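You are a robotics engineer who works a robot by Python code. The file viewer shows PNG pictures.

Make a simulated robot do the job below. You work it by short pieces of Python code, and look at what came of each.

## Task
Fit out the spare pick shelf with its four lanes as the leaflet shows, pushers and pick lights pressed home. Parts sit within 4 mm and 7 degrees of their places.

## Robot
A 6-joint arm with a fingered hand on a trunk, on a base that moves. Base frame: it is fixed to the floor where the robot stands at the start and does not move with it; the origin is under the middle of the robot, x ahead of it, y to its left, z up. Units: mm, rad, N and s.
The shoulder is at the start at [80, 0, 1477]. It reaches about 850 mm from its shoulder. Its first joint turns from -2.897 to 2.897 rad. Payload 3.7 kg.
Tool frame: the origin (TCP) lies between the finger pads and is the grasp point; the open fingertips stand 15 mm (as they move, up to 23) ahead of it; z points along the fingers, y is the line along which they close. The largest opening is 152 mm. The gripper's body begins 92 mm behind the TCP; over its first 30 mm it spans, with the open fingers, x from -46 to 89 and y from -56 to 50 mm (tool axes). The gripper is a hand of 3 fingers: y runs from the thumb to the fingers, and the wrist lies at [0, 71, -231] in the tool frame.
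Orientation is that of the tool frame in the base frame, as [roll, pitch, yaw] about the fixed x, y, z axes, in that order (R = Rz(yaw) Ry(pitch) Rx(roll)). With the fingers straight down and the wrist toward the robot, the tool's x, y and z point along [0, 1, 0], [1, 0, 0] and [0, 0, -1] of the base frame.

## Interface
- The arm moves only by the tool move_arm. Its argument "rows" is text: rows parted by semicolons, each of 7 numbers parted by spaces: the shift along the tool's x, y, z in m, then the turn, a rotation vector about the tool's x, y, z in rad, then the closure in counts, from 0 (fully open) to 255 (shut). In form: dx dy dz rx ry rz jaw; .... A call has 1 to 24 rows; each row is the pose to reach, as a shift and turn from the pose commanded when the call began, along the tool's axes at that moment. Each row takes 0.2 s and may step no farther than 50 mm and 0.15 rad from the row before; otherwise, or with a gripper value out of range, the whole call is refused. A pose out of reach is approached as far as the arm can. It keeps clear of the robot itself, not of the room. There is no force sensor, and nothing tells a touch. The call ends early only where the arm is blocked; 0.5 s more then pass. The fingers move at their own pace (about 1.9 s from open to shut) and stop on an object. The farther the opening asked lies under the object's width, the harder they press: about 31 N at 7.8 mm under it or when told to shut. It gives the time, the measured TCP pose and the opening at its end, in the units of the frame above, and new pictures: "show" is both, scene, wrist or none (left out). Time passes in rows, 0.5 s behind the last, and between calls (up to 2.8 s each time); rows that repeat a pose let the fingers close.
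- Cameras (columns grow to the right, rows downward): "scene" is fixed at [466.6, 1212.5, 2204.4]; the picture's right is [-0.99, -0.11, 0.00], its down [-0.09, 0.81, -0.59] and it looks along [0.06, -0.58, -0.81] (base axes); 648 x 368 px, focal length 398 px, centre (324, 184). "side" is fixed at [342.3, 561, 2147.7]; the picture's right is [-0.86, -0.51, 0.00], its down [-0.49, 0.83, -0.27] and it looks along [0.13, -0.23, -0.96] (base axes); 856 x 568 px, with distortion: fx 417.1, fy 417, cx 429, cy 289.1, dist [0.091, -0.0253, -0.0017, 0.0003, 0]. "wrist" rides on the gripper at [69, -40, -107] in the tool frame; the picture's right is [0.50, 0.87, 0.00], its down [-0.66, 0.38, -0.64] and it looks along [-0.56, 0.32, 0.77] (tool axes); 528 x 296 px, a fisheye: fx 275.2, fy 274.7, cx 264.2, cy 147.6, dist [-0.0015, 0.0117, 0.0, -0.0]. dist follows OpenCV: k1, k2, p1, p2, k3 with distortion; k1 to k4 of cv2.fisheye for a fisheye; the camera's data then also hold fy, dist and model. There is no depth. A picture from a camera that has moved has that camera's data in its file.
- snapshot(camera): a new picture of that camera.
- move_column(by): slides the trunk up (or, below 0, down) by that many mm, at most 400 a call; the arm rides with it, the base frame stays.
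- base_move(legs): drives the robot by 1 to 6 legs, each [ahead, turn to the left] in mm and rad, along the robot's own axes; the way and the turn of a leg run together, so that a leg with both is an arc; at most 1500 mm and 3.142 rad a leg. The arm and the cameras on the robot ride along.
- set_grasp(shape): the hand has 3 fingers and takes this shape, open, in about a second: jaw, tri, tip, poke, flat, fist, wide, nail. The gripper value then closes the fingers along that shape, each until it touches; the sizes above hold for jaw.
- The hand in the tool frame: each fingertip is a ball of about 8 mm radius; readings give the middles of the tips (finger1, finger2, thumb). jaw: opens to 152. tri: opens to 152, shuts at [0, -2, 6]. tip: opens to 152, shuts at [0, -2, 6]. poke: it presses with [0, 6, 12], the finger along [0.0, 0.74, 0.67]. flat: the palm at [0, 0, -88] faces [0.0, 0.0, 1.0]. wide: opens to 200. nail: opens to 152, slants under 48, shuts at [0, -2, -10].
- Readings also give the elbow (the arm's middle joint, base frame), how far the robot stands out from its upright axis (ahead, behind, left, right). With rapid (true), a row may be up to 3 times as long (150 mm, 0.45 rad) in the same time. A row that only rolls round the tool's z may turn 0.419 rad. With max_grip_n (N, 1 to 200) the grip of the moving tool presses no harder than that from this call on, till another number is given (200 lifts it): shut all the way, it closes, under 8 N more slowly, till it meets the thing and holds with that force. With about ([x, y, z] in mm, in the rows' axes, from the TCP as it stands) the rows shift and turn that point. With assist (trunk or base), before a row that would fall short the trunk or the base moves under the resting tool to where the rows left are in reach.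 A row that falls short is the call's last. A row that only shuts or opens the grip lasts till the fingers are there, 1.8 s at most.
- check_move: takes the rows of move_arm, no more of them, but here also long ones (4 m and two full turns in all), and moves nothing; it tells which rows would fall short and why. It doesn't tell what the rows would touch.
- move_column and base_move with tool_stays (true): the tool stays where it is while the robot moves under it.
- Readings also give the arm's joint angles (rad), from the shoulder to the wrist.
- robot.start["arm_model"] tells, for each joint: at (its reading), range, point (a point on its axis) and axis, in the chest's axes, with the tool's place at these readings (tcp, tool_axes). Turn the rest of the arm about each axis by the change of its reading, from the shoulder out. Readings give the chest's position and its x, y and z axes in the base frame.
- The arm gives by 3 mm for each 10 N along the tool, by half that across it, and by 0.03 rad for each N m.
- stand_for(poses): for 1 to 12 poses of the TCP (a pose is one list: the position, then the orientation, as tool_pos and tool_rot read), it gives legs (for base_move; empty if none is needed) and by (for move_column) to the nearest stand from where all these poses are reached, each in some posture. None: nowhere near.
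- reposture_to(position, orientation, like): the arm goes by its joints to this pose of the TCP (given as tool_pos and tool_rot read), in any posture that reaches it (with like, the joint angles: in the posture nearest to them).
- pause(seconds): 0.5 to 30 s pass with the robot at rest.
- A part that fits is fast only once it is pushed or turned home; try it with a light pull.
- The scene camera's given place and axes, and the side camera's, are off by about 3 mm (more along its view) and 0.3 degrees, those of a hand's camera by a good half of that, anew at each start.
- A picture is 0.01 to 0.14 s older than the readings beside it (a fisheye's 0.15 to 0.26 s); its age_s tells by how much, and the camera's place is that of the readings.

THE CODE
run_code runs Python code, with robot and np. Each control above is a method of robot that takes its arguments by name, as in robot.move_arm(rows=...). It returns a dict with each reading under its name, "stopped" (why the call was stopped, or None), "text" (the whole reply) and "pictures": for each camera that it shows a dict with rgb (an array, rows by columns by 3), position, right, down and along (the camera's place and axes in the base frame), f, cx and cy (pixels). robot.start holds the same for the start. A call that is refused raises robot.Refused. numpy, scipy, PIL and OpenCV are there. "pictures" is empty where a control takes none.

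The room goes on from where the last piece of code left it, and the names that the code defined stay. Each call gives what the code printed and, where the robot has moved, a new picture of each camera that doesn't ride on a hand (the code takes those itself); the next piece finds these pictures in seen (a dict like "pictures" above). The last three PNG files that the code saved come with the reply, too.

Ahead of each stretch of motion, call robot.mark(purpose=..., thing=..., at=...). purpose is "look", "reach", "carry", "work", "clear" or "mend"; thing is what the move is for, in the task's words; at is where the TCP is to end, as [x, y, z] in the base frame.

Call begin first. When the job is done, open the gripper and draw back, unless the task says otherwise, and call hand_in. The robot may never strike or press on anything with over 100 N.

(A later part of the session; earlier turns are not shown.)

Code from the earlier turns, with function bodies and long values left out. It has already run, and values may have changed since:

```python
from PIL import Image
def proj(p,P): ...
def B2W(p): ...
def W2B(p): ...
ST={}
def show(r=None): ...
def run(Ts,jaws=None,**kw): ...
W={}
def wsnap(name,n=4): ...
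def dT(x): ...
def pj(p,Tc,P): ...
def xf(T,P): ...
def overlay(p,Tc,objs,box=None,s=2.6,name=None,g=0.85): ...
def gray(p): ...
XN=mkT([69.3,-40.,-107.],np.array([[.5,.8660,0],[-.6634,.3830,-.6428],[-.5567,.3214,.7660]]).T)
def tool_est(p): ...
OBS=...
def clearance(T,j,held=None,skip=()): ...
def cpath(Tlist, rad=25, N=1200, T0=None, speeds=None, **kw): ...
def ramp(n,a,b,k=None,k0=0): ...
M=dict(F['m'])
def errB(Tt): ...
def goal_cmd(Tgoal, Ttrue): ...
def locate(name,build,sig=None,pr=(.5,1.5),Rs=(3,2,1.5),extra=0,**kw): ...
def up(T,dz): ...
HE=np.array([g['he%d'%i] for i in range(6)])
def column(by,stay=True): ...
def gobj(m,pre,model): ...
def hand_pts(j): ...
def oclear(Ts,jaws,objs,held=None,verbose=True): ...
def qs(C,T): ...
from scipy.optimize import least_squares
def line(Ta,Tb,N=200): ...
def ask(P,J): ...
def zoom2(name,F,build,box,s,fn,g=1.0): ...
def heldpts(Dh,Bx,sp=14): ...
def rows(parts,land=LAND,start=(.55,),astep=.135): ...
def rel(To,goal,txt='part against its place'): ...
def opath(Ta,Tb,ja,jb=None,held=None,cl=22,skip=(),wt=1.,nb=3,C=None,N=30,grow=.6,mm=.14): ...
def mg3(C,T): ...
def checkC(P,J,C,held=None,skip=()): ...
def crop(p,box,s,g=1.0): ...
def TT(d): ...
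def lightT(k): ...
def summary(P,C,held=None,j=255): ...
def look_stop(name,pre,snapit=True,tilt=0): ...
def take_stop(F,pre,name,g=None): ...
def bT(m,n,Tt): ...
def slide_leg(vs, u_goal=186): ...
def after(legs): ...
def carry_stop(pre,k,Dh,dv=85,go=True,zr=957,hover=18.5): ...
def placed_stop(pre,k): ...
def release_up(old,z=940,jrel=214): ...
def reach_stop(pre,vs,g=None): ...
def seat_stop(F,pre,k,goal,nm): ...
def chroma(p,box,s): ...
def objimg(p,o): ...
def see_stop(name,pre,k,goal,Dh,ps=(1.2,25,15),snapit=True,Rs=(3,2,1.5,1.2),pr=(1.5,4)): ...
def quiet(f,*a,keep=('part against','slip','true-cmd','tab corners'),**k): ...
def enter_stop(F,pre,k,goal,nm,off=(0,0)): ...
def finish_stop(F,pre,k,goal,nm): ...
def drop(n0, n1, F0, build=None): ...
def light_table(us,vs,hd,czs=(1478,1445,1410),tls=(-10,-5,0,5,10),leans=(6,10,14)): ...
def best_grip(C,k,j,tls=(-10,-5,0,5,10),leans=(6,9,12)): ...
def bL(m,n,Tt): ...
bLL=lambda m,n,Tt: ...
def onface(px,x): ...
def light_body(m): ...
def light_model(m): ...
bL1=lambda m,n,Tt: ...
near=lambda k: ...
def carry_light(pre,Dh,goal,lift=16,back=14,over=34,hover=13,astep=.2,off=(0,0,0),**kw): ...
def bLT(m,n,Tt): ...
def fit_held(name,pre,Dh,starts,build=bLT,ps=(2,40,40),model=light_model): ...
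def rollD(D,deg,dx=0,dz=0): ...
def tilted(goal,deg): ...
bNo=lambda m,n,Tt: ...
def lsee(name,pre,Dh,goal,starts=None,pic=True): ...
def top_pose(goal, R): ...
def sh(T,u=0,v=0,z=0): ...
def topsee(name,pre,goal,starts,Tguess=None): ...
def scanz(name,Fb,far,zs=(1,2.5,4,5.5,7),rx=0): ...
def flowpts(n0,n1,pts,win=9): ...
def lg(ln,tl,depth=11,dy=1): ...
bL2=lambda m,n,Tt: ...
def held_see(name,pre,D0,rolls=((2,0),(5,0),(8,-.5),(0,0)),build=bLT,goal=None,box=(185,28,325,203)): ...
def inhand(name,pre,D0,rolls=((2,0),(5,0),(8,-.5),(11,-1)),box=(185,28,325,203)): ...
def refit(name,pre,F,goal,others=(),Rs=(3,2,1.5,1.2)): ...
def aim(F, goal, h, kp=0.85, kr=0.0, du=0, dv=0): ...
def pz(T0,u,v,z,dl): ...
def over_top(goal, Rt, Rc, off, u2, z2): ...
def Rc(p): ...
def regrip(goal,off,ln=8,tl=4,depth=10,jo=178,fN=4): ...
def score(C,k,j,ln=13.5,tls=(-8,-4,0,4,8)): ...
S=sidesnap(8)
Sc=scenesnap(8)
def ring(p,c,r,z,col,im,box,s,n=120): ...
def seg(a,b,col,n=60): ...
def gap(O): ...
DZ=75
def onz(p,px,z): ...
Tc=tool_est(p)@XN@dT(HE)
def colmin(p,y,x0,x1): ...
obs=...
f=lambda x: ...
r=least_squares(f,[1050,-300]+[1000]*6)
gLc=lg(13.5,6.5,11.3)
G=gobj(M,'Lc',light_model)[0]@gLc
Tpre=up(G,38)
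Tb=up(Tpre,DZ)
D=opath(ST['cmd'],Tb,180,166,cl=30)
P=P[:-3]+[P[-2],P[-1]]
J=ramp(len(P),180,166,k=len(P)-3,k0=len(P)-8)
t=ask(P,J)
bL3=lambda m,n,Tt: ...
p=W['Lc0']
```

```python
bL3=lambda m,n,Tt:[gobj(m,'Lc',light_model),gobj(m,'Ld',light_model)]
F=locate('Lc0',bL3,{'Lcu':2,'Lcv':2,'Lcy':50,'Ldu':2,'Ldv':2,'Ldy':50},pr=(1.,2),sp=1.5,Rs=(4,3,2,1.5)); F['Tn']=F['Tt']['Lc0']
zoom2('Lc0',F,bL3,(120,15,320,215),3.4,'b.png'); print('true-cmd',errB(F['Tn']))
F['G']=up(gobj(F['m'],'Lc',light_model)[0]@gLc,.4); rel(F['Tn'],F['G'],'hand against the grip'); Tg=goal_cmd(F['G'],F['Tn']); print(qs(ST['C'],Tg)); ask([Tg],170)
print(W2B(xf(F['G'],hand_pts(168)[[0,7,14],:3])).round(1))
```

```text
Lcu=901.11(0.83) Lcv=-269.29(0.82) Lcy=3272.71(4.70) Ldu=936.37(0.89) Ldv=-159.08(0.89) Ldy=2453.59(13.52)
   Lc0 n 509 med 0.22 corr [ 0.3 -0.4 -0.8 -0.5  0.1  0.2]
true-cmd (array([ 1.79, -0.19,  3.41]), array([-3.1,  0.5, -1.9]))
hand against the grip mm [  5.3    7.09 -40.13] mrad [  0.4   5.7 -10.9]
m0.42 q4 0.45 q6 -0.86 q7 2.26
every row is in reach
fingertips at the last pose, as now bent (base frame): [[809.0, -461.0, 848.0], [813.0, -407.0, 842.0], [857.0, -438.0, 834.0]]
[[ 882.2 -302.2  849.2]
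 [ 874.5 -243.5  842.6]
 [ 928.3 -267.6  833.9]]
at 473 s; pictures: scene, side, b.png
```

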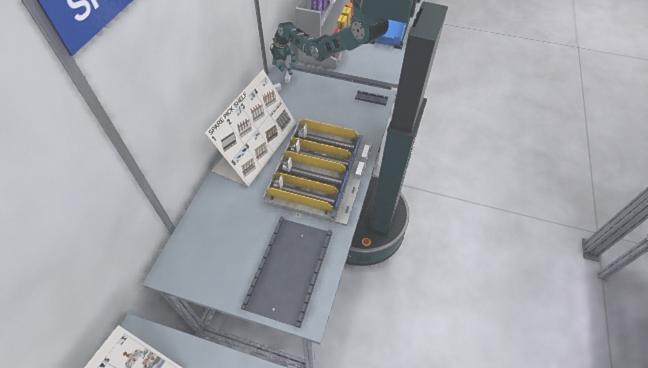

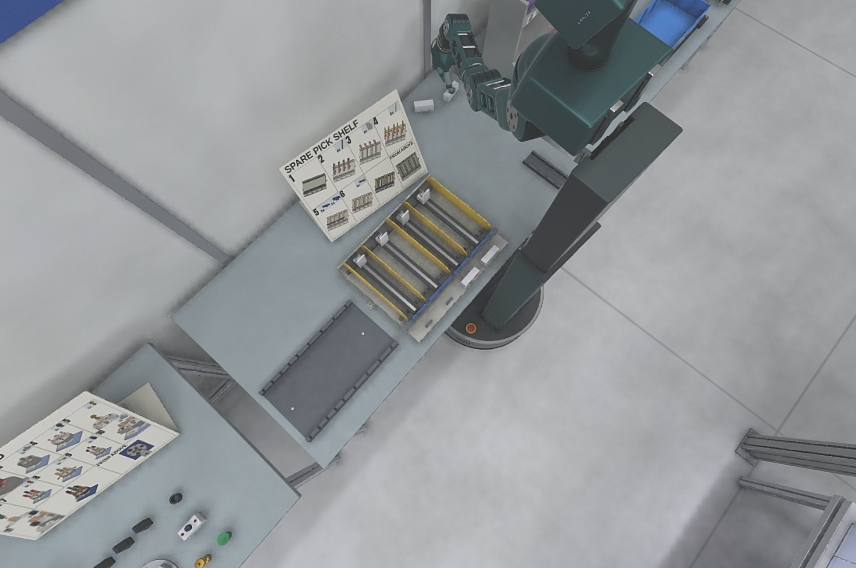

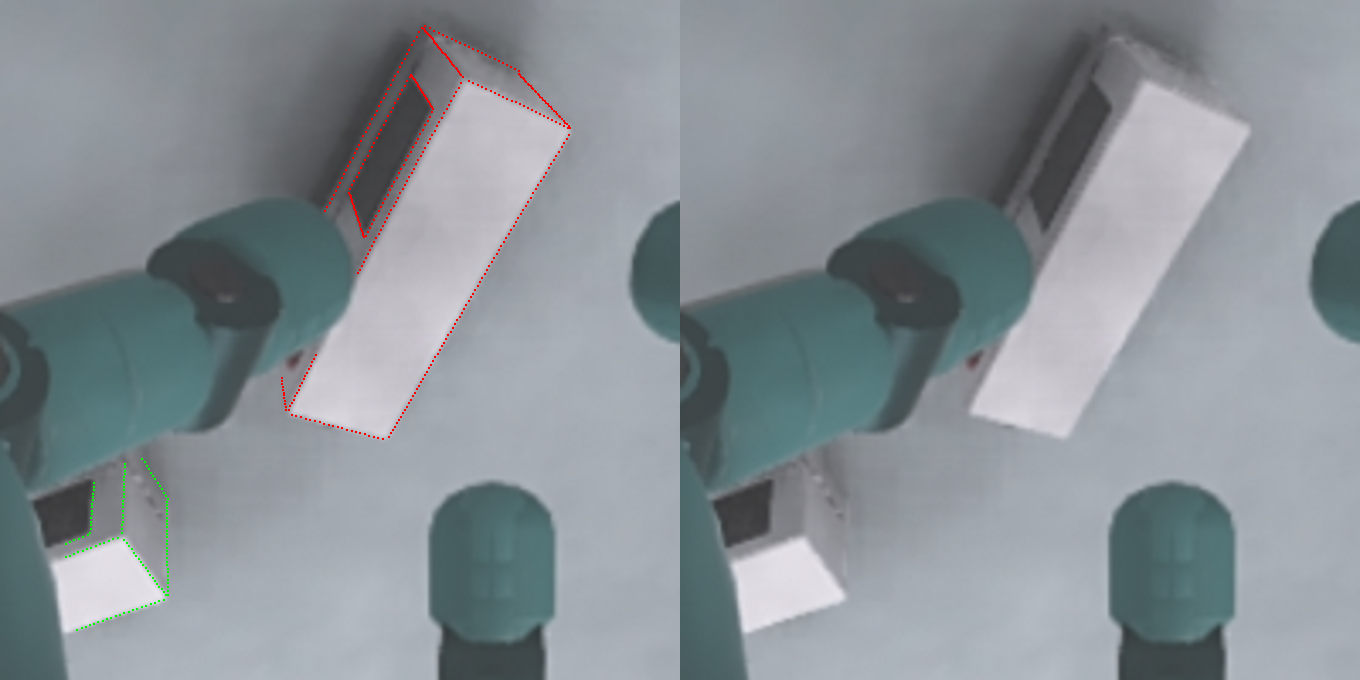

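```python
M.update({k:F['m'][k] for k in('Ldu','Ldv','Ldy')})
robot.mark(purpose='reach',thing='pick light',at=F['G'][:3,3].round().tolist())
M.update({'Lc'+k:F['m']['Lc'+k] for k in 'uvy'}); Tg=goal_cmd(up(F['G'],.4),F['Tn']); P=cpath([Tg],step=14,land=(.5,.1),start=(.6,))
run(P+[Tg,Tg],[160]*(len(P)-1)+[172,172,210],max_grip_n=4); show()
Fs=inhand('Lc1','Lc',np.linalg.inv(gLc))
for F in Fs: print(xf(np.linalg.inv(F['Dh']),np.array(ST['r']['fingertips'])).round(1).tolist())
```

```text
t 475.2 at [ 894.7 -271.3  846.7] meas-cmd [ 0.2 -1.2  2. ] [-2. -4.  1.] open 32.4 chest 1402.7
t 475.2 stopped None tcpB [ 894.7 -271.3  846.7] rot [2.909, -0.11, -1.627] open 32.4 q [0.506, 0.785, 0.0, 0.532, 0.279, -0.911, 2.279]
  tips [[17.9, 10.7, 4.9], [-18.8, 10.5, 4.2], [0.1, -24.8, 6.1]] base [368.2  37.7] -3.9 chest z 1402.7
Lcu=900.07(0.21) Lcv=-269.72(0.21) Lcz=821.36(0.28) Lcy=-3018.56(2.92) Lcry=-50.56(5.90) Lcrx=7.20(4.91)
   Lc1 n 582 med 0.31 corr [-0.  0. -0.  0. -0. -0.]
   slip mm [ 0.47  0.37 -0.04] mrad [  7.3 -54.4  -9.9]
Lcu=900.02(0.21) Lcv=-269.75(0.21) Lcz=821.39(0.27) Lcy=-3018.23(2.90) Lcry=-53.92(5.90) Lcrx=7.28(4.91)
   Lc1 n 579 med 0.30 corr [-0.  0. -0. -0. -0. -0.]
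   slip mm [ 0.52  0.39 -0.01] mrad [  7.4 -57.8  -9.5]
Lcu=899.98(0.21) Lcv=-269.79(0.21) Lcz=821.44(0.27) Lcy=-3017.68(2.89) Lcry=-57.24(5.91) Lcrx=8.17(4.86)
   Lc1 n 586 med 0.28 corr [-0.  0. -0. -0. -0. -0.]
   slip mm [0.57 0.42 0.04] mrad [  8.3 -61.1  -8.9]
Lcu=899.93(0.21) Lcv=-269.81(0.21) Lcz=821.47(0.27) Lcy=-3017.47(2.88) Lcry=-59.77(6.00) Lcrx=8.44(4.85)
   Lc1 n 587 med 0.29 corr [-0.  0. -0. -0. -0. -0.]
   slip mm [0.62 0.43 0.06] mrad [  8.5 -63.6  -8.7]
[[17.2, 18.4, 25.2], [17.0, -18.2, 22.1], [-17.4, 1.3, 15.8]]
[[17.2, 18.4, 25.2], [17.0, -18.2, 22.0], [-17.4, 1.3, 15.9]]
[[17.3, 18.3, 25.0], [17.0, -18.2, 21.9], [-17.4, 1.3, 15.9]]
[[17.3, 18.3, 25.0], [17.1, -18.2, 21.9], [-17.4, 1.3, 15.9]]
at 475 s; pictures: scene, side, a.png
```

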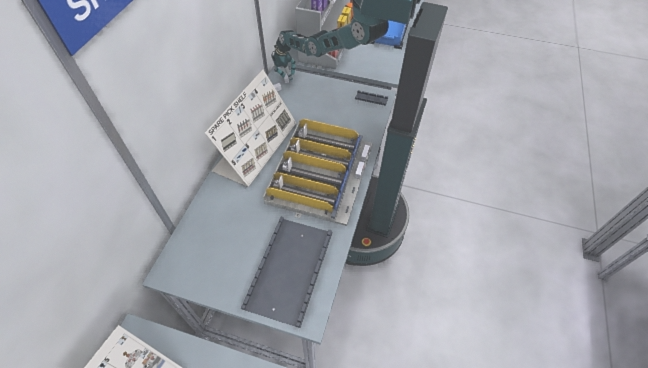

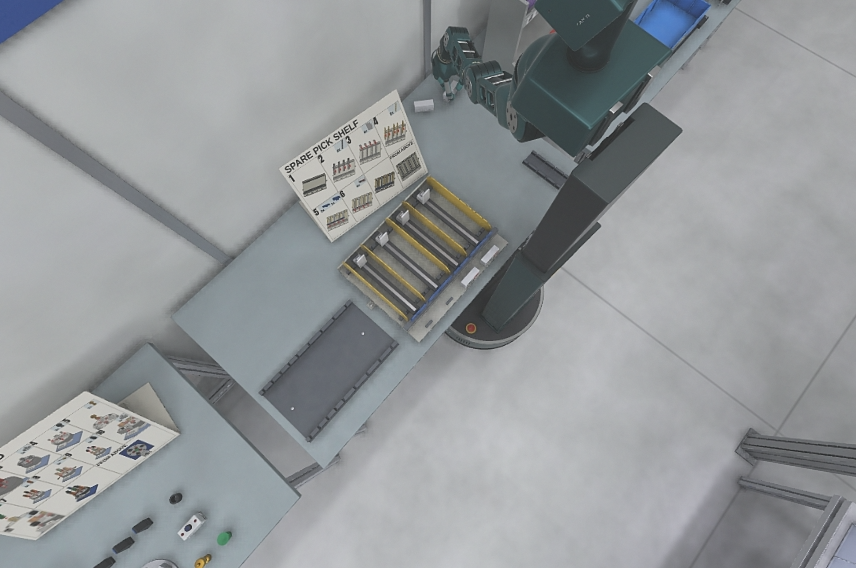

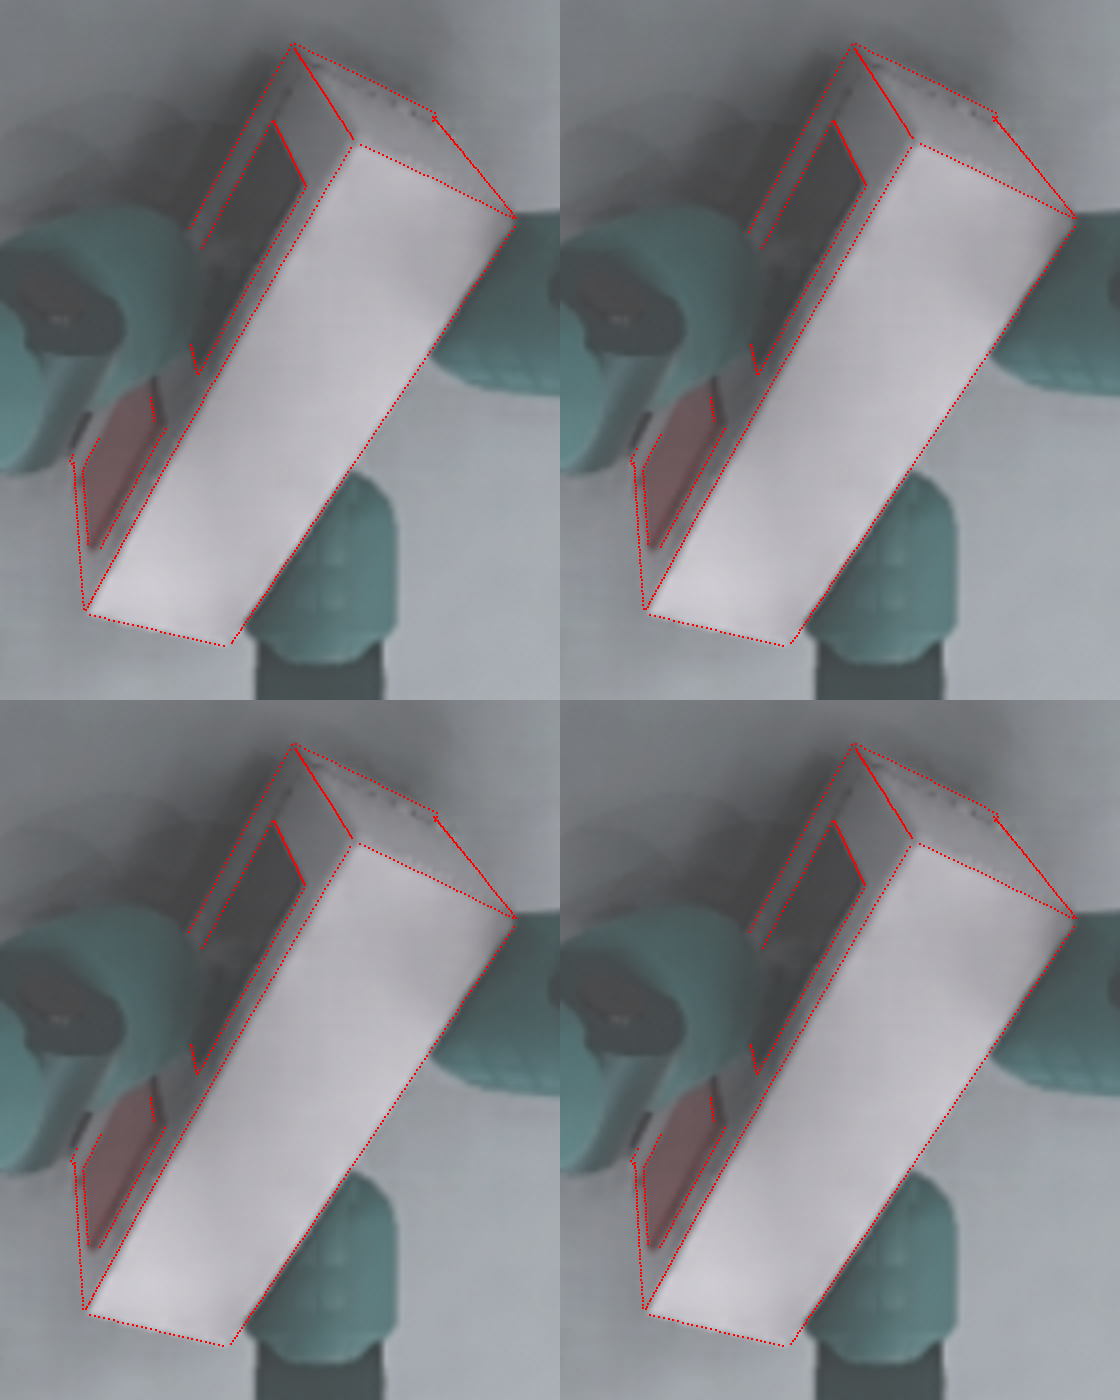

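```python
Dh=Fs[2]['Dh']; Dp=rollD(Dh,3,0,-.6); goal=lightT(1)
P,HP,Tpl=carry_light('Lc',Dp,goal,cl=26,off=(-1.2,.8,-1.5),hover=13,astep=.25,mm=.11)
P=P[:-2]+[P[-1]]
checkC(P,205,ST['C'],HP); summary(P,ST['C'],HP,205); t=ask(P,210)
print(oclear([up(goal@np.linalg.inv(Dp),z) for z in(12,4,0,-3)],205,near(3),verbose=False).min(1))
```

```text
0 [ 895. -270.  853.] tilt 15 m 0.30 [ 0.5   0.77  0.6   0.27 -0.96  2.3 ] 3 bench
1 [ 884. -252.  873.] tilt 10 m 0.62 [ 0.53  0.64  0.92  0.36 -1.17  2.29] 21 bench
2 [ 861. -221.  896.] tilt 6 m 0.62 [ 0.56  0.5   1.26  0.47 -1.39  2.26] 38 Ld
3 [ 839. -188.  917.] tilt 4 m 0.46 [ 0.55  0.39  1.52  0.54 -1.54  2.24] 56 Ld
4 [ 816. -153.  936.] tilt 3 m 0.34 [ 0.52  0.29  1.75  0.56 -1.67  2.22] 81 Ld
5 [ 796. -116.  952.] tilt 5 m 0.24 [ 0.45  0.19  1.95  0.56 -1.76  2.19] 76 leaflet
6 [780. -77. 965.] tilt 9 m 0.18 [ 0.34  0.12  2.11  0.53 -1.83  2.17] 35 leaflet
7 [769. -35. 976.] tilt 13 m 0.14 [ 0.19  0.05  2.24  0.48 -1.87  2.14] 31 leaflet
8 [760.   8. 985.] tilt 17 m 0.13 [ 0.03  0.    2.33  0.43 -1.88  2.12] 23 leaflet
9 [751.  52. 991.] tilt 19 m 0.12 [-0.14 -0.03  2.39  0.39 -1.88  2.1 ] 37 leaflet
10 [740.  95. 994.] tilt 21 m 0.13 [-0.3  -0.06  2.43  0.37 -1.88  2.08] 28 pA
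11 [723. 138. 995.] tilt 21 m 0.12 [-0.46 -0.08  2.45  0.38 -1.88  2.06] 24 pA
12 [701. 178. 995.] tilt 21 m 0.11 [-0.6  -0.09  2.46  0.39 -1.88  2.04] 32 pA
13 [674. 214. 994.] tilt 21 m 0.11 [-0.73 -0.1   2.46  0.43 -1.88  2.02] 28 pD_
14 [643. 245. 991.] tilt 19 m 0.11 [-0.85 -0.1   2.45  0.47 -1.88  2.01] 32 pD_
15 [606. 271. 988.] tilt 18 m 0.12 [-0.97 -0.1   2.44  0.52 -1.89  1.99] 42 d2
16 [567. 292. 984.] tilt 16 m 0.12 [-1.09 -0.1   2.42  0.58 -1.89  1.97] 38 d2
17 [525. 307. 979.] tilt 14 m 0.11 [-1.2  -0.1   2.4   0.64 -1.9   1.96] 35 d2
18 [482. 316. 972.] tilt 12 m 0.11 [-1.32 -0.1   2.36  0.69 -1.9   1.93] 31 d2
19 [439. 321. 961.] tilt 10 m 0.12 [-1.44 -0.09  2.3   0.73 -1.89  1.91] 25 d2
20 [400. 324. 937.] tilt 8 m 0.15 [-1.58 -0.07  2.19  0.72 -1.86  1.87] 29 s3
21 [382. 332. 897.] tilt 9 m 0.23 [-1.72 -0.04  2.02  0.59 -1.78  1.82] 26 s3
22 [389. 333. 881.] tilt 9 m 0.26 [-1.71 -0.05  1.97  0.58 -1.74  1.76] 11 ledge
23 [393. 333. 874.] tilt 9 m 0.28 [-1.69 -0.05  1.95  0.58 -1.73  1.74] 4 ledge
24 [394. 333. 872.] tilt 9 m 0.28 [-1.69 -0.05  1.94  0.58 -1.73  1.73] 2 ledge
25 [394. 333. 872.] tilt 9 m 0.28 [-1.69 -0.05  1.94  0.58 -1.73  1.73] 2 ledge
rows 26 len 956 turn 3.3 max tilt 21 max u 895 min m 0.11 joint travel [2.4 0.9 2.4 1.  1.1 0.6] clear 23 leaflet
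every row is in reach
fingertips at the last pose, as now bent (base frame): [[465.0, 268.0, 872.0], [457.0, 231.0, 869.0], [426.0, 257.0, 865.0]]
[6.95838228 4.85970311 3.87339763 2.59928867]
at 475 s; pictures: scene, side
```

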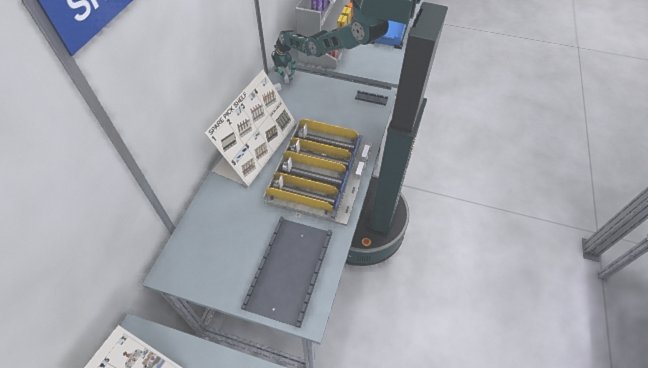

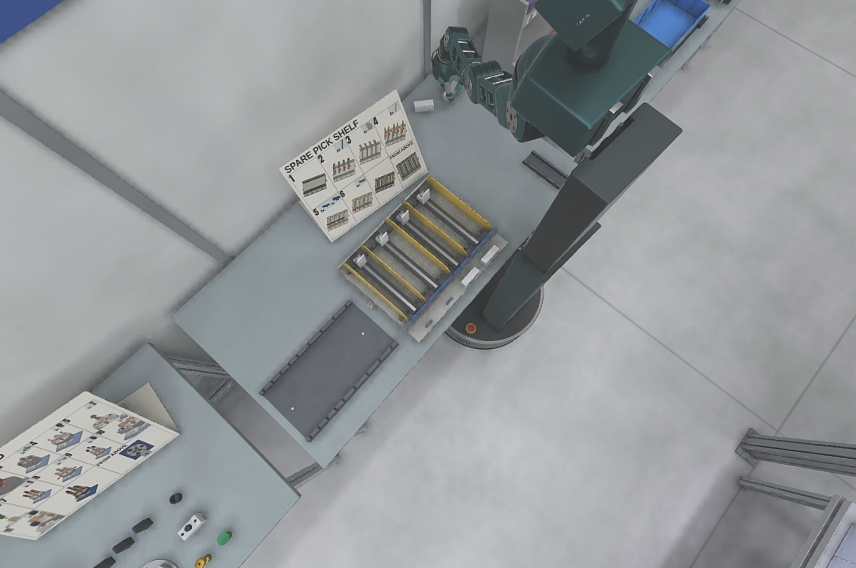

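```python
def carry_light(pre,Dh,goal,lift=16,back=14,over=34,hover=13,astep=.2,off=(0,0,0),sp=46,**kw):
    HP=heldpts(Dh,light_body(M)[1]); OBS.pop(pre,None); Tpl=goal@np.linalg.inv(Dh); Tpl[:3,3]+=B2W(off); Ta=up(ST['cmd'],lift)
    Tb=up(Tpl,over); Tb[:3,3]+=B2W([-back,0,0]); Tc_=up(Tpl,hover); Tc_[:3,3]+=B2W([-1.5,0,0])
    kw.setdefault('grow',.35); D=opath(Ta,Tb,197,held=HP,**kw)
    P=rows([(line(ST['cmd'],Ta),16),(D,sp),(line(Tb,Tc_),16)],astep=astep); return P[:-2]+[P[-1]],HP,Tpl
P,HP,Tpl=carry_light('Lc',Dp,goal,cl=27,off=(-1.2,.8,-1.5),hover=13,astep=.27,mm=.11,sp=52)
summary(P,ST['C'],HP,205); t=ask(P,210); assert 'every row is in reach' in t and len(P)<=24
robot.mark(purpose='carry',thing='pick light',at=Tpl[:3,3].round().tolist())
run(P,210,rapid=True); show()
Fs=held_see('Lc2','Lc',Dp,rolls=((0,0),(2,0),(4.5,-.5),(-2,0)),goal=goal)
F2=refit('Lc2','Lc',Fs[0],goal,others=('La','Lb')); overlay(W['Lc2'],F2['Tc']['Lc2'],bLT(F2['m'],'Lc2',0),name='b.png',g=.85)
```

```text
rows 24 len 975 turn 3.3 max tilt 21 max u 895 min m 0.11 joint travel [2.3 1.2 2.4 0.9 1.2 0.6] clear 25 leaflet
every row is in reach
fingertips at the last pose, as now bent (base frame): [[465.0, 268.0, 872.0], [457.0, 231.0, 869.0], [426.0, 257.0, 865.0]]
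t 480.4 at [393.9 331.6 873.5] meas-cmd [-0.1 -1.2  1.4] [-2.  5. -1.] open 32.8 chest 1402.7
t 480.4 stopped None tcpB [393.9 331.6 873.5] rot [3.024, -0.1, 1.374] open 32.8 q [-1.686, -0.056, 0.0, 1.95, 0.583, -1.731, 1.733]
  tips [[17.5, 11.6, 5.3], [-17.7, 10.0, 5.2], [0.1, -24.8, 6.1]] base [368.2  37.7] -3.9 chest z 1402.7
Lcu=387.25(0.13) Lcv=329.96(0.15) Lcz=847.22(0.23) Lcy=-8.38(2.38) Lcry=-12.27(4.38) Lcrx=-23.22(5.51)
   Lc2 n 4812 med 0.55 corr [-2.2 -0.8  0.2 -0.7  0.2 -1.8]
Lcu=387.27(0.13) Lcv=329.98(0.15) Lcz=847.24(0.23) Lcy=-7.95(2.35) Lcry=-13.57(4.41) Lcrx=-22.49(5.48)
   Lc2 n 4815 med 0.55 corr [-2.2 -0.8  0.3 -0.7  0.2 -1.8]
Lcu=387.29(0.13) Lcv=329.99(0.15) Lcz=847.27(0.23) Lcy=-7.55(2.33) Lcry=-15.14(4.47) Lcrx=-21.90(5.44)
   Lc2 n 4823 med 0.55 corr [-2.2 -0.8  0.3 -0.7  0.2 -1.7]
Lcu=387.23(0.13) Lcv=329.95(0.15) Lcz=847.20(0.23) Lcy=-8.76(2.37) Lcry=-11.18(4.33) Lcrx=-23.34(5.53)
   Lc2 n 4802 med 0.55 corr [-2.2 -0.8  0.2 -0.7  0.2 -1.8]
part against its place mm [-3.07 -1.79 13.02] mrad [-23.3 -12.2  -6.3]
   slip mm [-0.03  0.59  0.57] mrad [-20.8 -16.1  -8.4]
part against its place mm [-3.05 -1.77 13.04] mrad [-22.5 -13.5  -5.9]
   slip mm [-0.02  0.6   0.59] mrad [-20.1 -17.4  -7.9]
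part against its place mm [-3.04 -1.75 13.07] mrad [-21.9 -15.1  -5.5]
   slip mm [0.   0.62 0.62] mrad [-19.5 -19.   -7.5]
part against its place mm [-3.09 -1.79 13.  ] mrad [-23.4 -11.1  -6.7]
   slip mm [-0.05  0.58  0.55] mrad [-20.9 -15.   -8.7]
true-cmd (array([-0.24, -3.09,  0.92]), array([-2.4,  4. ,  2. ]))
part against its place mm [-3.61 -1.48 13.61] mrad [-22.9 -10.1  -8.3]
true-cmd (array([-0.74, -2.8 ,  1.53]), array([-1.9,  5.6, -0.2]))
La mm [-0.57 -0.21  0.35] mrad [-0.  -6.1 -2.6]
Lb mm [-0.34 -0.09 -0.08] mrad [  0.  -18.1   2.1]
{'s0': (np.float64(-0.4), np.float64(-1.3), 11), 's1': (np.float64(-0.1), np.float64(1.2), 5), 's2': (np.float64(0.4), np.float64(-0.2), 7), 's3': (np.float64(0.1), np.float64(0.4), 5)} {0: -2, 1: -7, 2: 27, 3: 3, 4: 1}
at 480 s; pictures: scene, side, a.png, b.png
```

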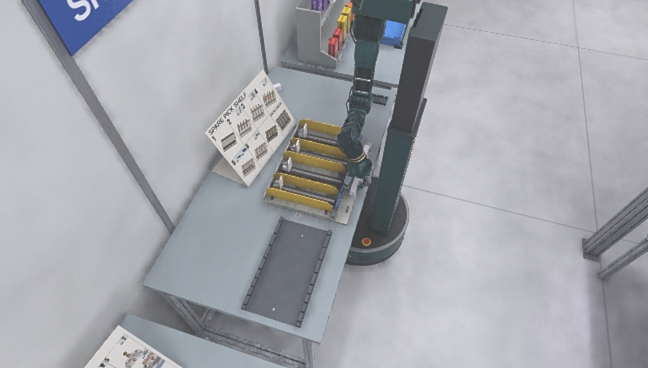

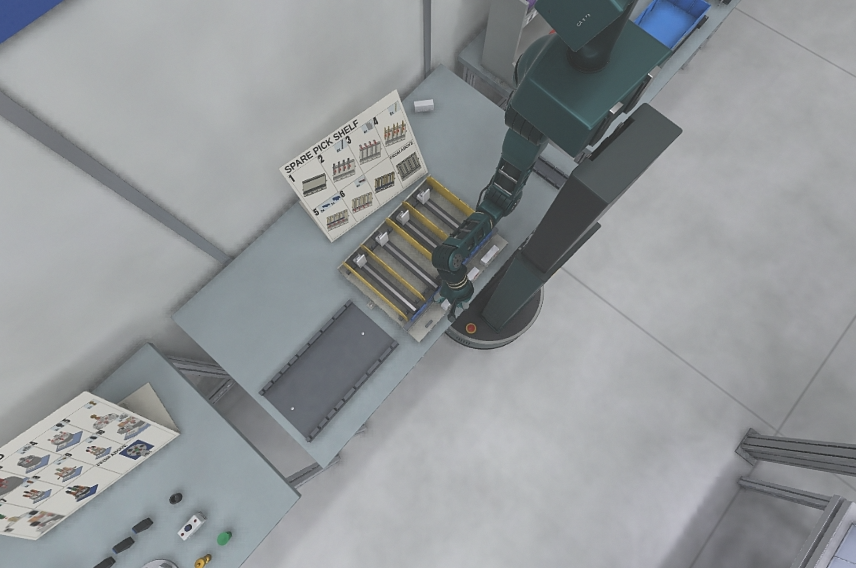

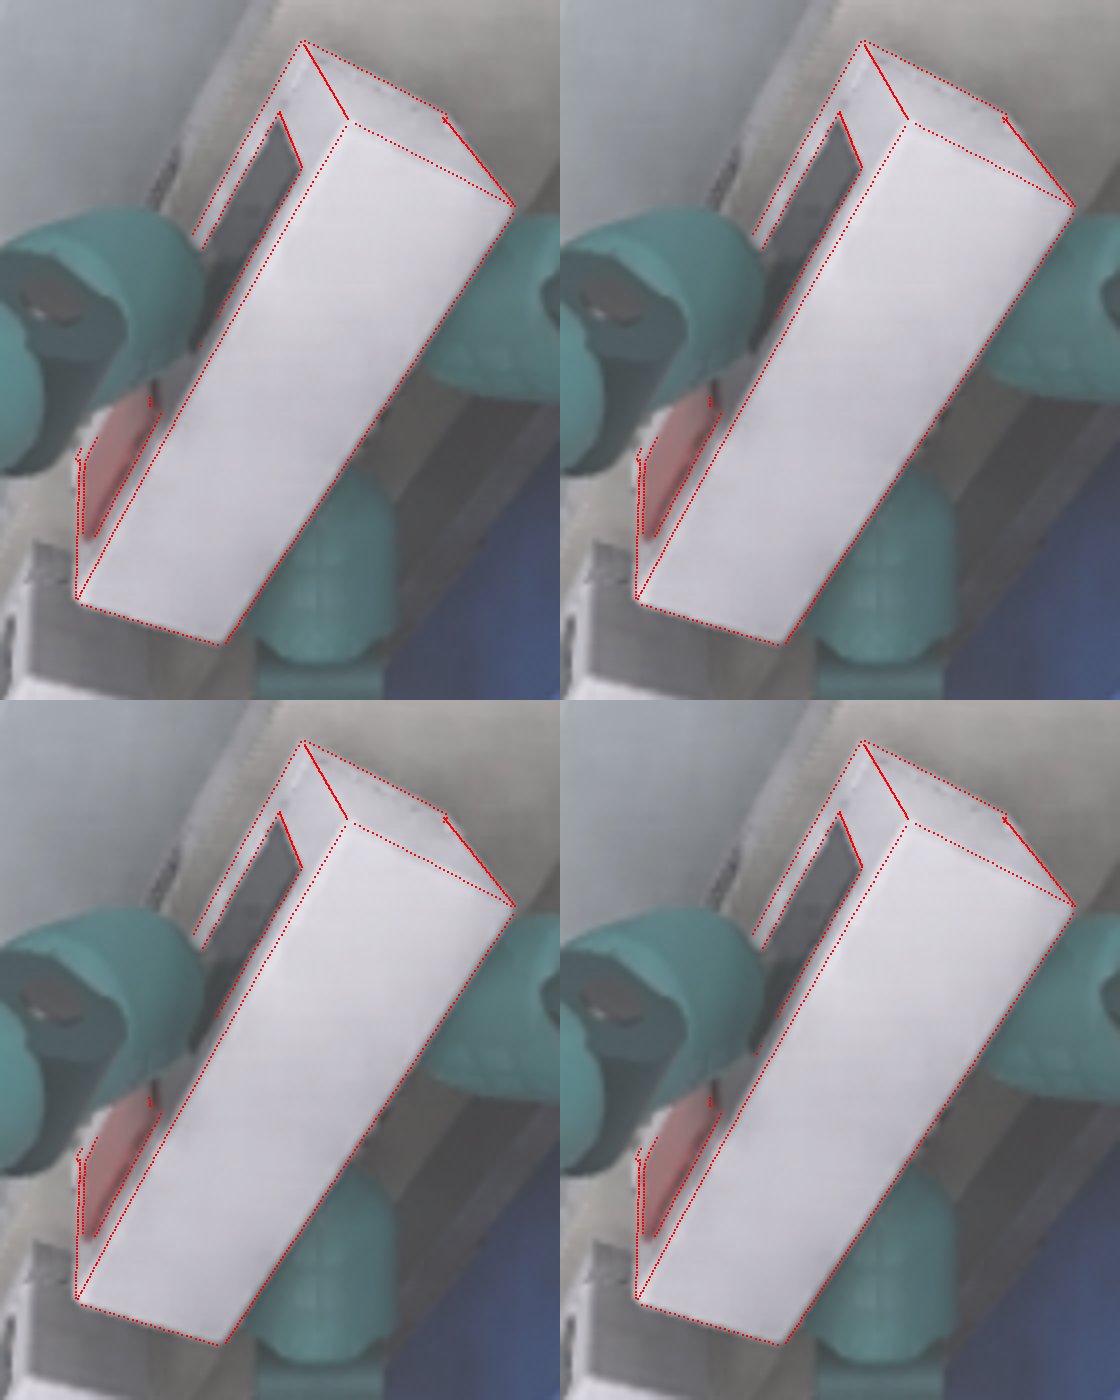

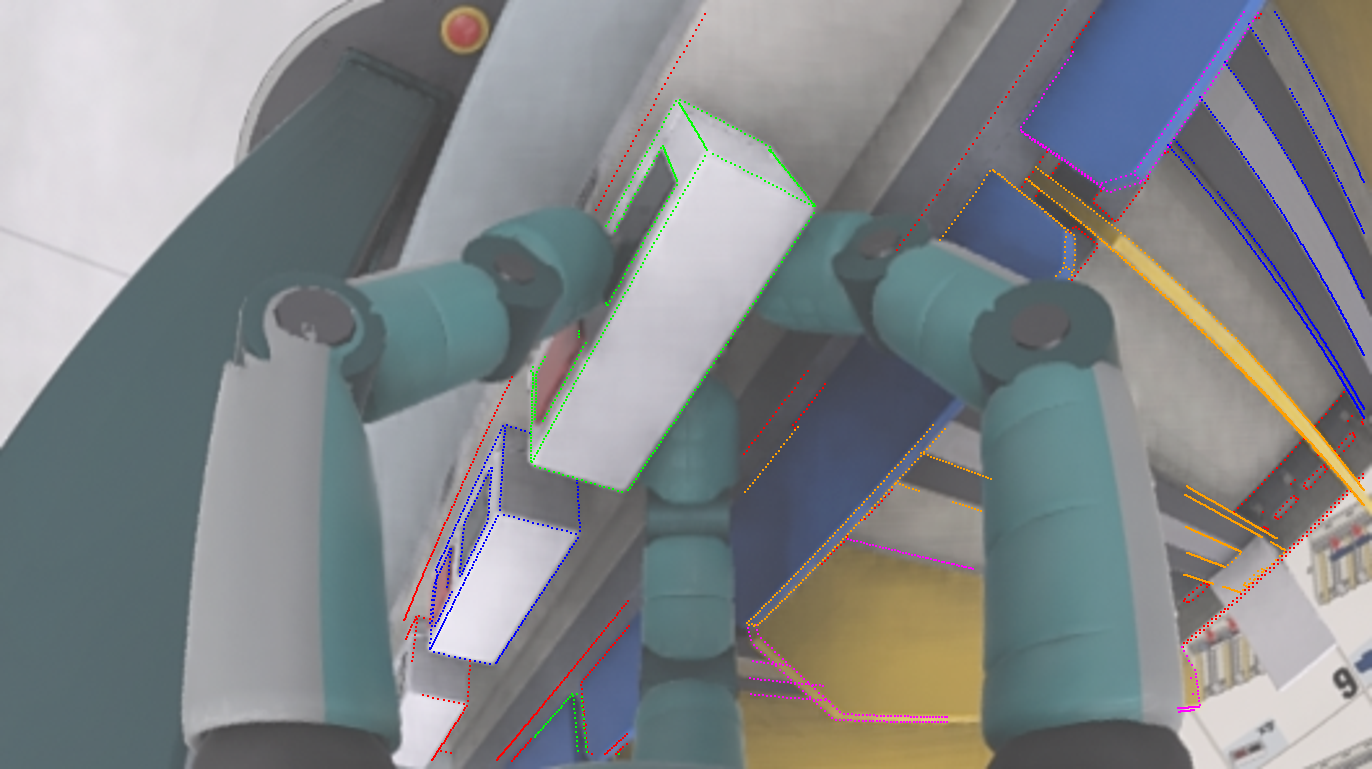

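```python
Tf=aim(F2,goal,0,kp=.7,du=-.45,dv=0); print(W2B(Tf[:3,3]-ST['cmd'][:3,3]))
run([up(Tf,z) for z in(11.3,9.3,9.3)],210)
wsnap('Lc3',6); Fs=fit_held('Lc3','Lc',F2['Dh'],[F2['Dh']]); rel(Fs[0]['To'],goal); F3=refit('Lc3','Lc',Fs[0],goal,others=('La','Lb')); rel(F3['Dh'],F2['Dh'],'slip'); drop('Lc2','Lc3',F2,bLT)
zoom2('Lc3',F3,bLT,(150,15,350,215),3.4,'a.png')
```

```text
[  3.16584867   1.10145074 -13.61492981]
t 481.2 at [397.9 332.6 870.3] meas-cmd [ 0.7 -1.2  2.5] [-1. -5.  0.] open 32.8 chest 1402.7
Lcu=391.60(0.13) Lcv=333.20(0.14) Lcz=843.94(0.23) Lcy=-1.05(2.37) Lcry=-22.07(4.46) Lcrx=-8.53(4.63)
   Lc3 n 4894 med 0.49 corr [-0.5 -0.2 -0.2 -1.   2.7 -4.4]
part against its place mm [1.27 1.46 9.74] mrad [ -8.5 -22.1   1. ]
part against its place mm [ 0.69  1.72 10.39] mrad [ -9.4 -19.   -0.9]
true-cmd (array([ 0.17, -1.08,  2.77]), array([ 1.6, -3.3,  3.8]))
La mm [-0.56 -0.21  0.36] mrad [-0.  -1.6 -0.3]
Lb mm [-0.21 -0.04 -0.11] mrad [  0.  -16.3   1.5]
{'s0': (np.float64(-0.3), np.float64(-1.6), 12), 's1': (np.float64(-0.0), np.float64(1.0), 4), 's2': (np.float64(0.5), np.float64(-0.2), 9), 's3': (np.float64(0.2), np.float64(0.4), 6)} {0: -2, 1: -6, 2: 31, 3: 4, 4: 1}
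slip mm [ 0.01 -0.07 -0.1 ] mrad [-6.1  0.1 -2.2]
Lc2 Lc3 n 2611 tool moved [ 4.06  2.85 -3.14] commanded [ 3.17  1.1  -4.31] rot [-8.1 20.5 -8. ] med 0.13
at 481 s; pictures: scene, side, a.png
```

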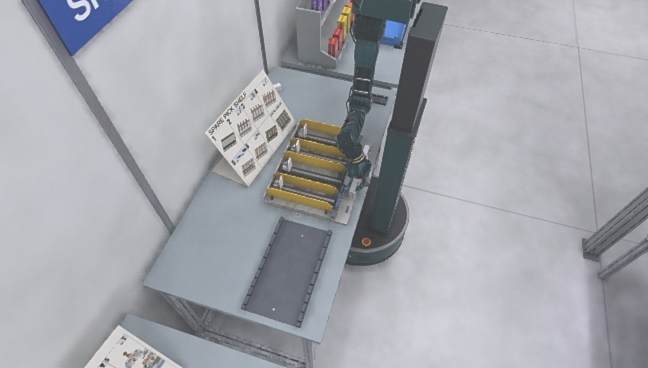

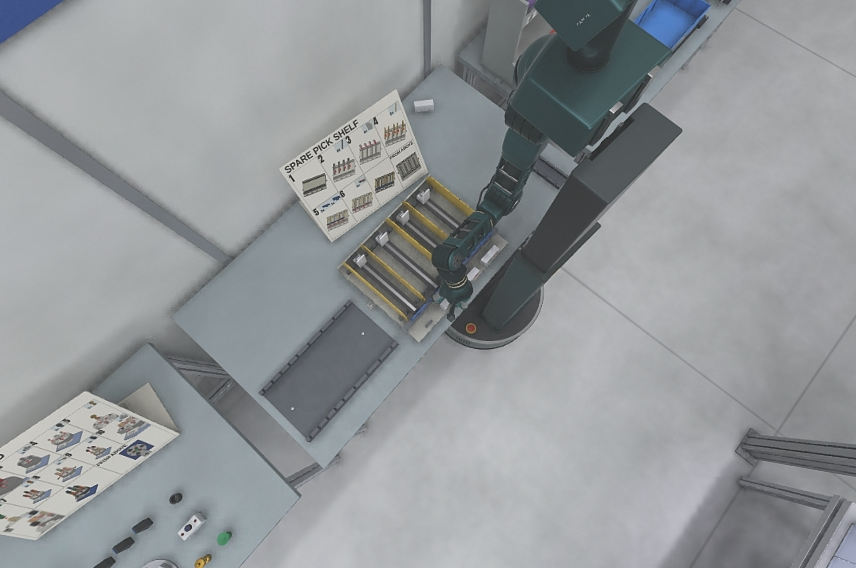

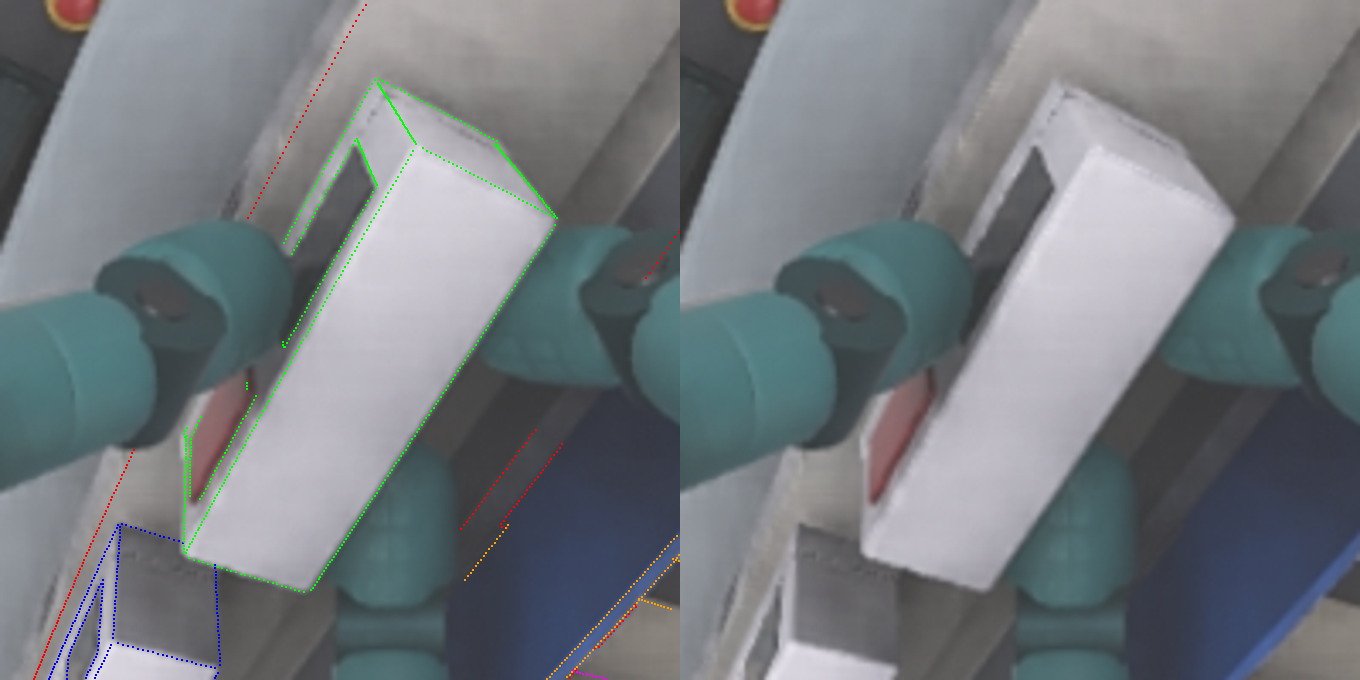

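```python
import inspect
print(F3.keys()); rel(F3['To'],goal); print(errB(F3['Tn']))
F=lsee('Lc3b','Lc',F3['Dh'],goal)
print(W2B(ST['cmd'][:3,3]).round(1), ST['jaw'])
Image.fromarray(crop(W['Lc3b'],(0,0,528,296),2.2)).save('b.png')
```

```text
dict_keys(['m', 'Tc', 'Tt', 'corr', 'sd', 'To', 'Tn', 'Dh', 'rel'])
part against its place mm [ 0.69  1.72 10.39] mrad [ -9.4 -19.   -0.9]
(array([ 0.17, -1.08,  2.77]), array([ 1.6, -3.3,  3.8]))
Lcu=391.59(0.13) Lcv=333.19(0.14) Lcz=843.94(0.22) Lcy=-1.15(2.36) Lcry=-21.95(4.41) Lcrx=-8.55(4.59)
   Lc3b n 4881 med 0.49 corr [-0.5 -0.2 -0.2 -0.9  2.7 -4.5]
part against its place mm [1.26 1.45 9.74] mrad [ -8.5 -22.    0.9]
   slip mm [0.01 0.02 0.03] mrad [ 1.5 -1.3  0.7]
true-cmd (array([ 0.68, -1.34,  2.11]), array([ 0.9, -5.1,  4.9]))
[397.2 333.8 867.8] 210
at 481 s; pictures: a.png, b.png
```

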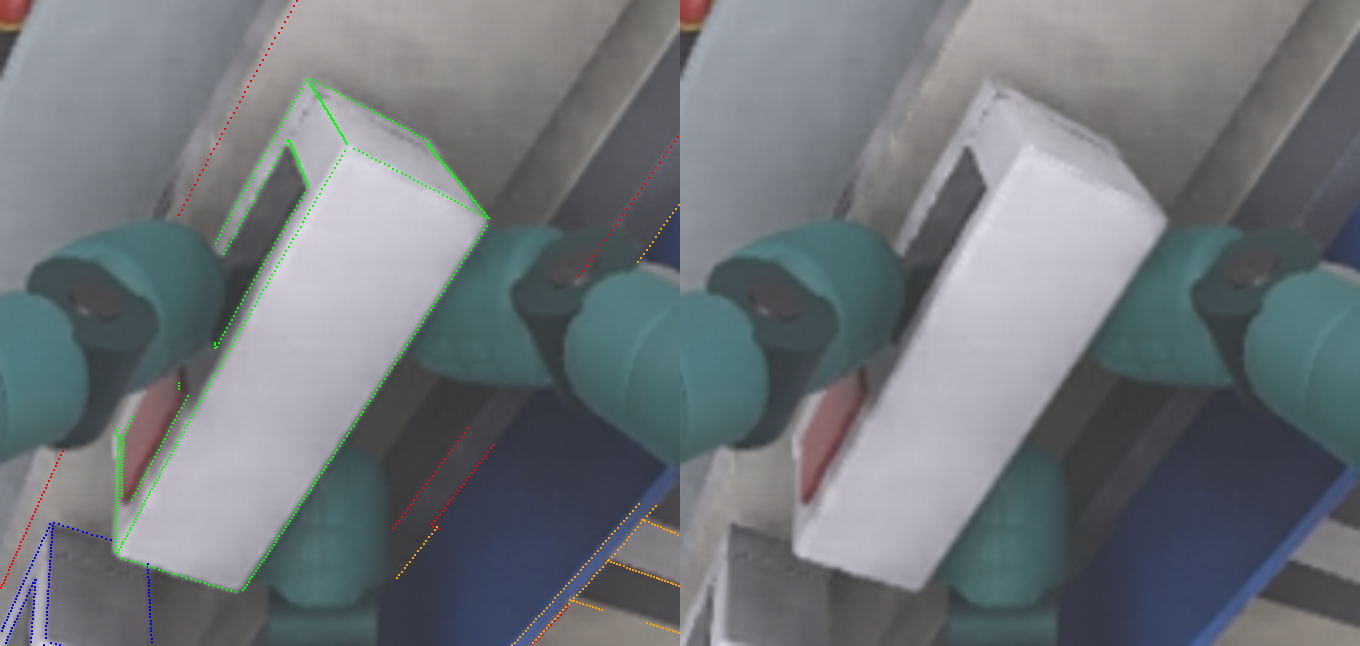

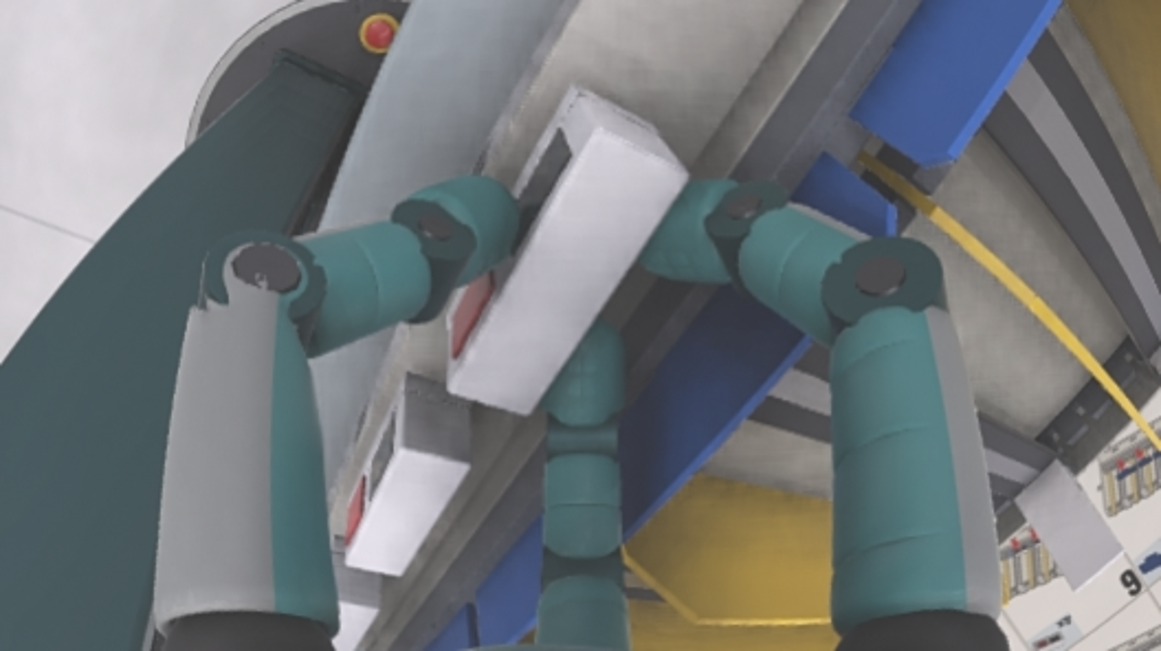

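```python
T1=sh(ST['cmd'],-1.2,-1.4,-1.5)
robot.mark(purpose='carry',thing='pick light',at=T1[:3,3].round().tolist())
run([T1],210)
F4=lsee('Lc4','Lc',F['Dh'],goal)
F4r=refit('Lc4','Lc',F4,goal,others=('La','Lb'))
```

```text
t 481.8 at [395.6 330.7 867.6] meas-cmd [-0.4 -1.8  1.3] [-1. -5.  0.] open 32.8 chest 1402.7
Lcu=390.64(0.13) Lcv=331.98(0.14) Lcz=842.59(0.22) Lcy=-4.26(2.36) Lcry=-21.14(4.38) Lcrx=-11.23(4.79)
   Lc4 n 4781 med 0.55 corr [ 0.2  0.4 -0.6  1.   0.4 -1.6]
part against its place mm [0.32 0.25 8.39] mrad [-11.3 -21.1  -2.2]
   slip mm [ 0.    0.   -0.01] mrad [ 0.2 -0.3 -0.2]
true-cmd (array([ 0.96, -1.09,  2.26]), array([-2. , -4. ,  1.9]))
part against its place mm [-0.17  0.45  8.9 ] mrad [-11.8 -18.5  -4.9]
true-cmd (array([ 0.51, -0.89,  2.8 ]), array([-1.3, -2.4, -0.3]))
La mm [-0.48 -0.17  0.35] mrad [-0.  -8.  -1.4]
Lb mm [-0.28 -0.09 -0.05] mrad [  0.  -15.7   2.7]
{'s0': (np.float64(-0.4), np.float64(-0.9), -14), 's1': (np.float64(-0.0), np.float64(1.0), 2), 's2': (np.float64(0.4), np.float64(-0.2), 8), 's3': (np.float64(0.1), np.float64(0.4), 5)} {0: -2, 1: -6, 2: 25, 3: 3, 4: 1}
at 482 s; pictures: scene, side, a.png
```

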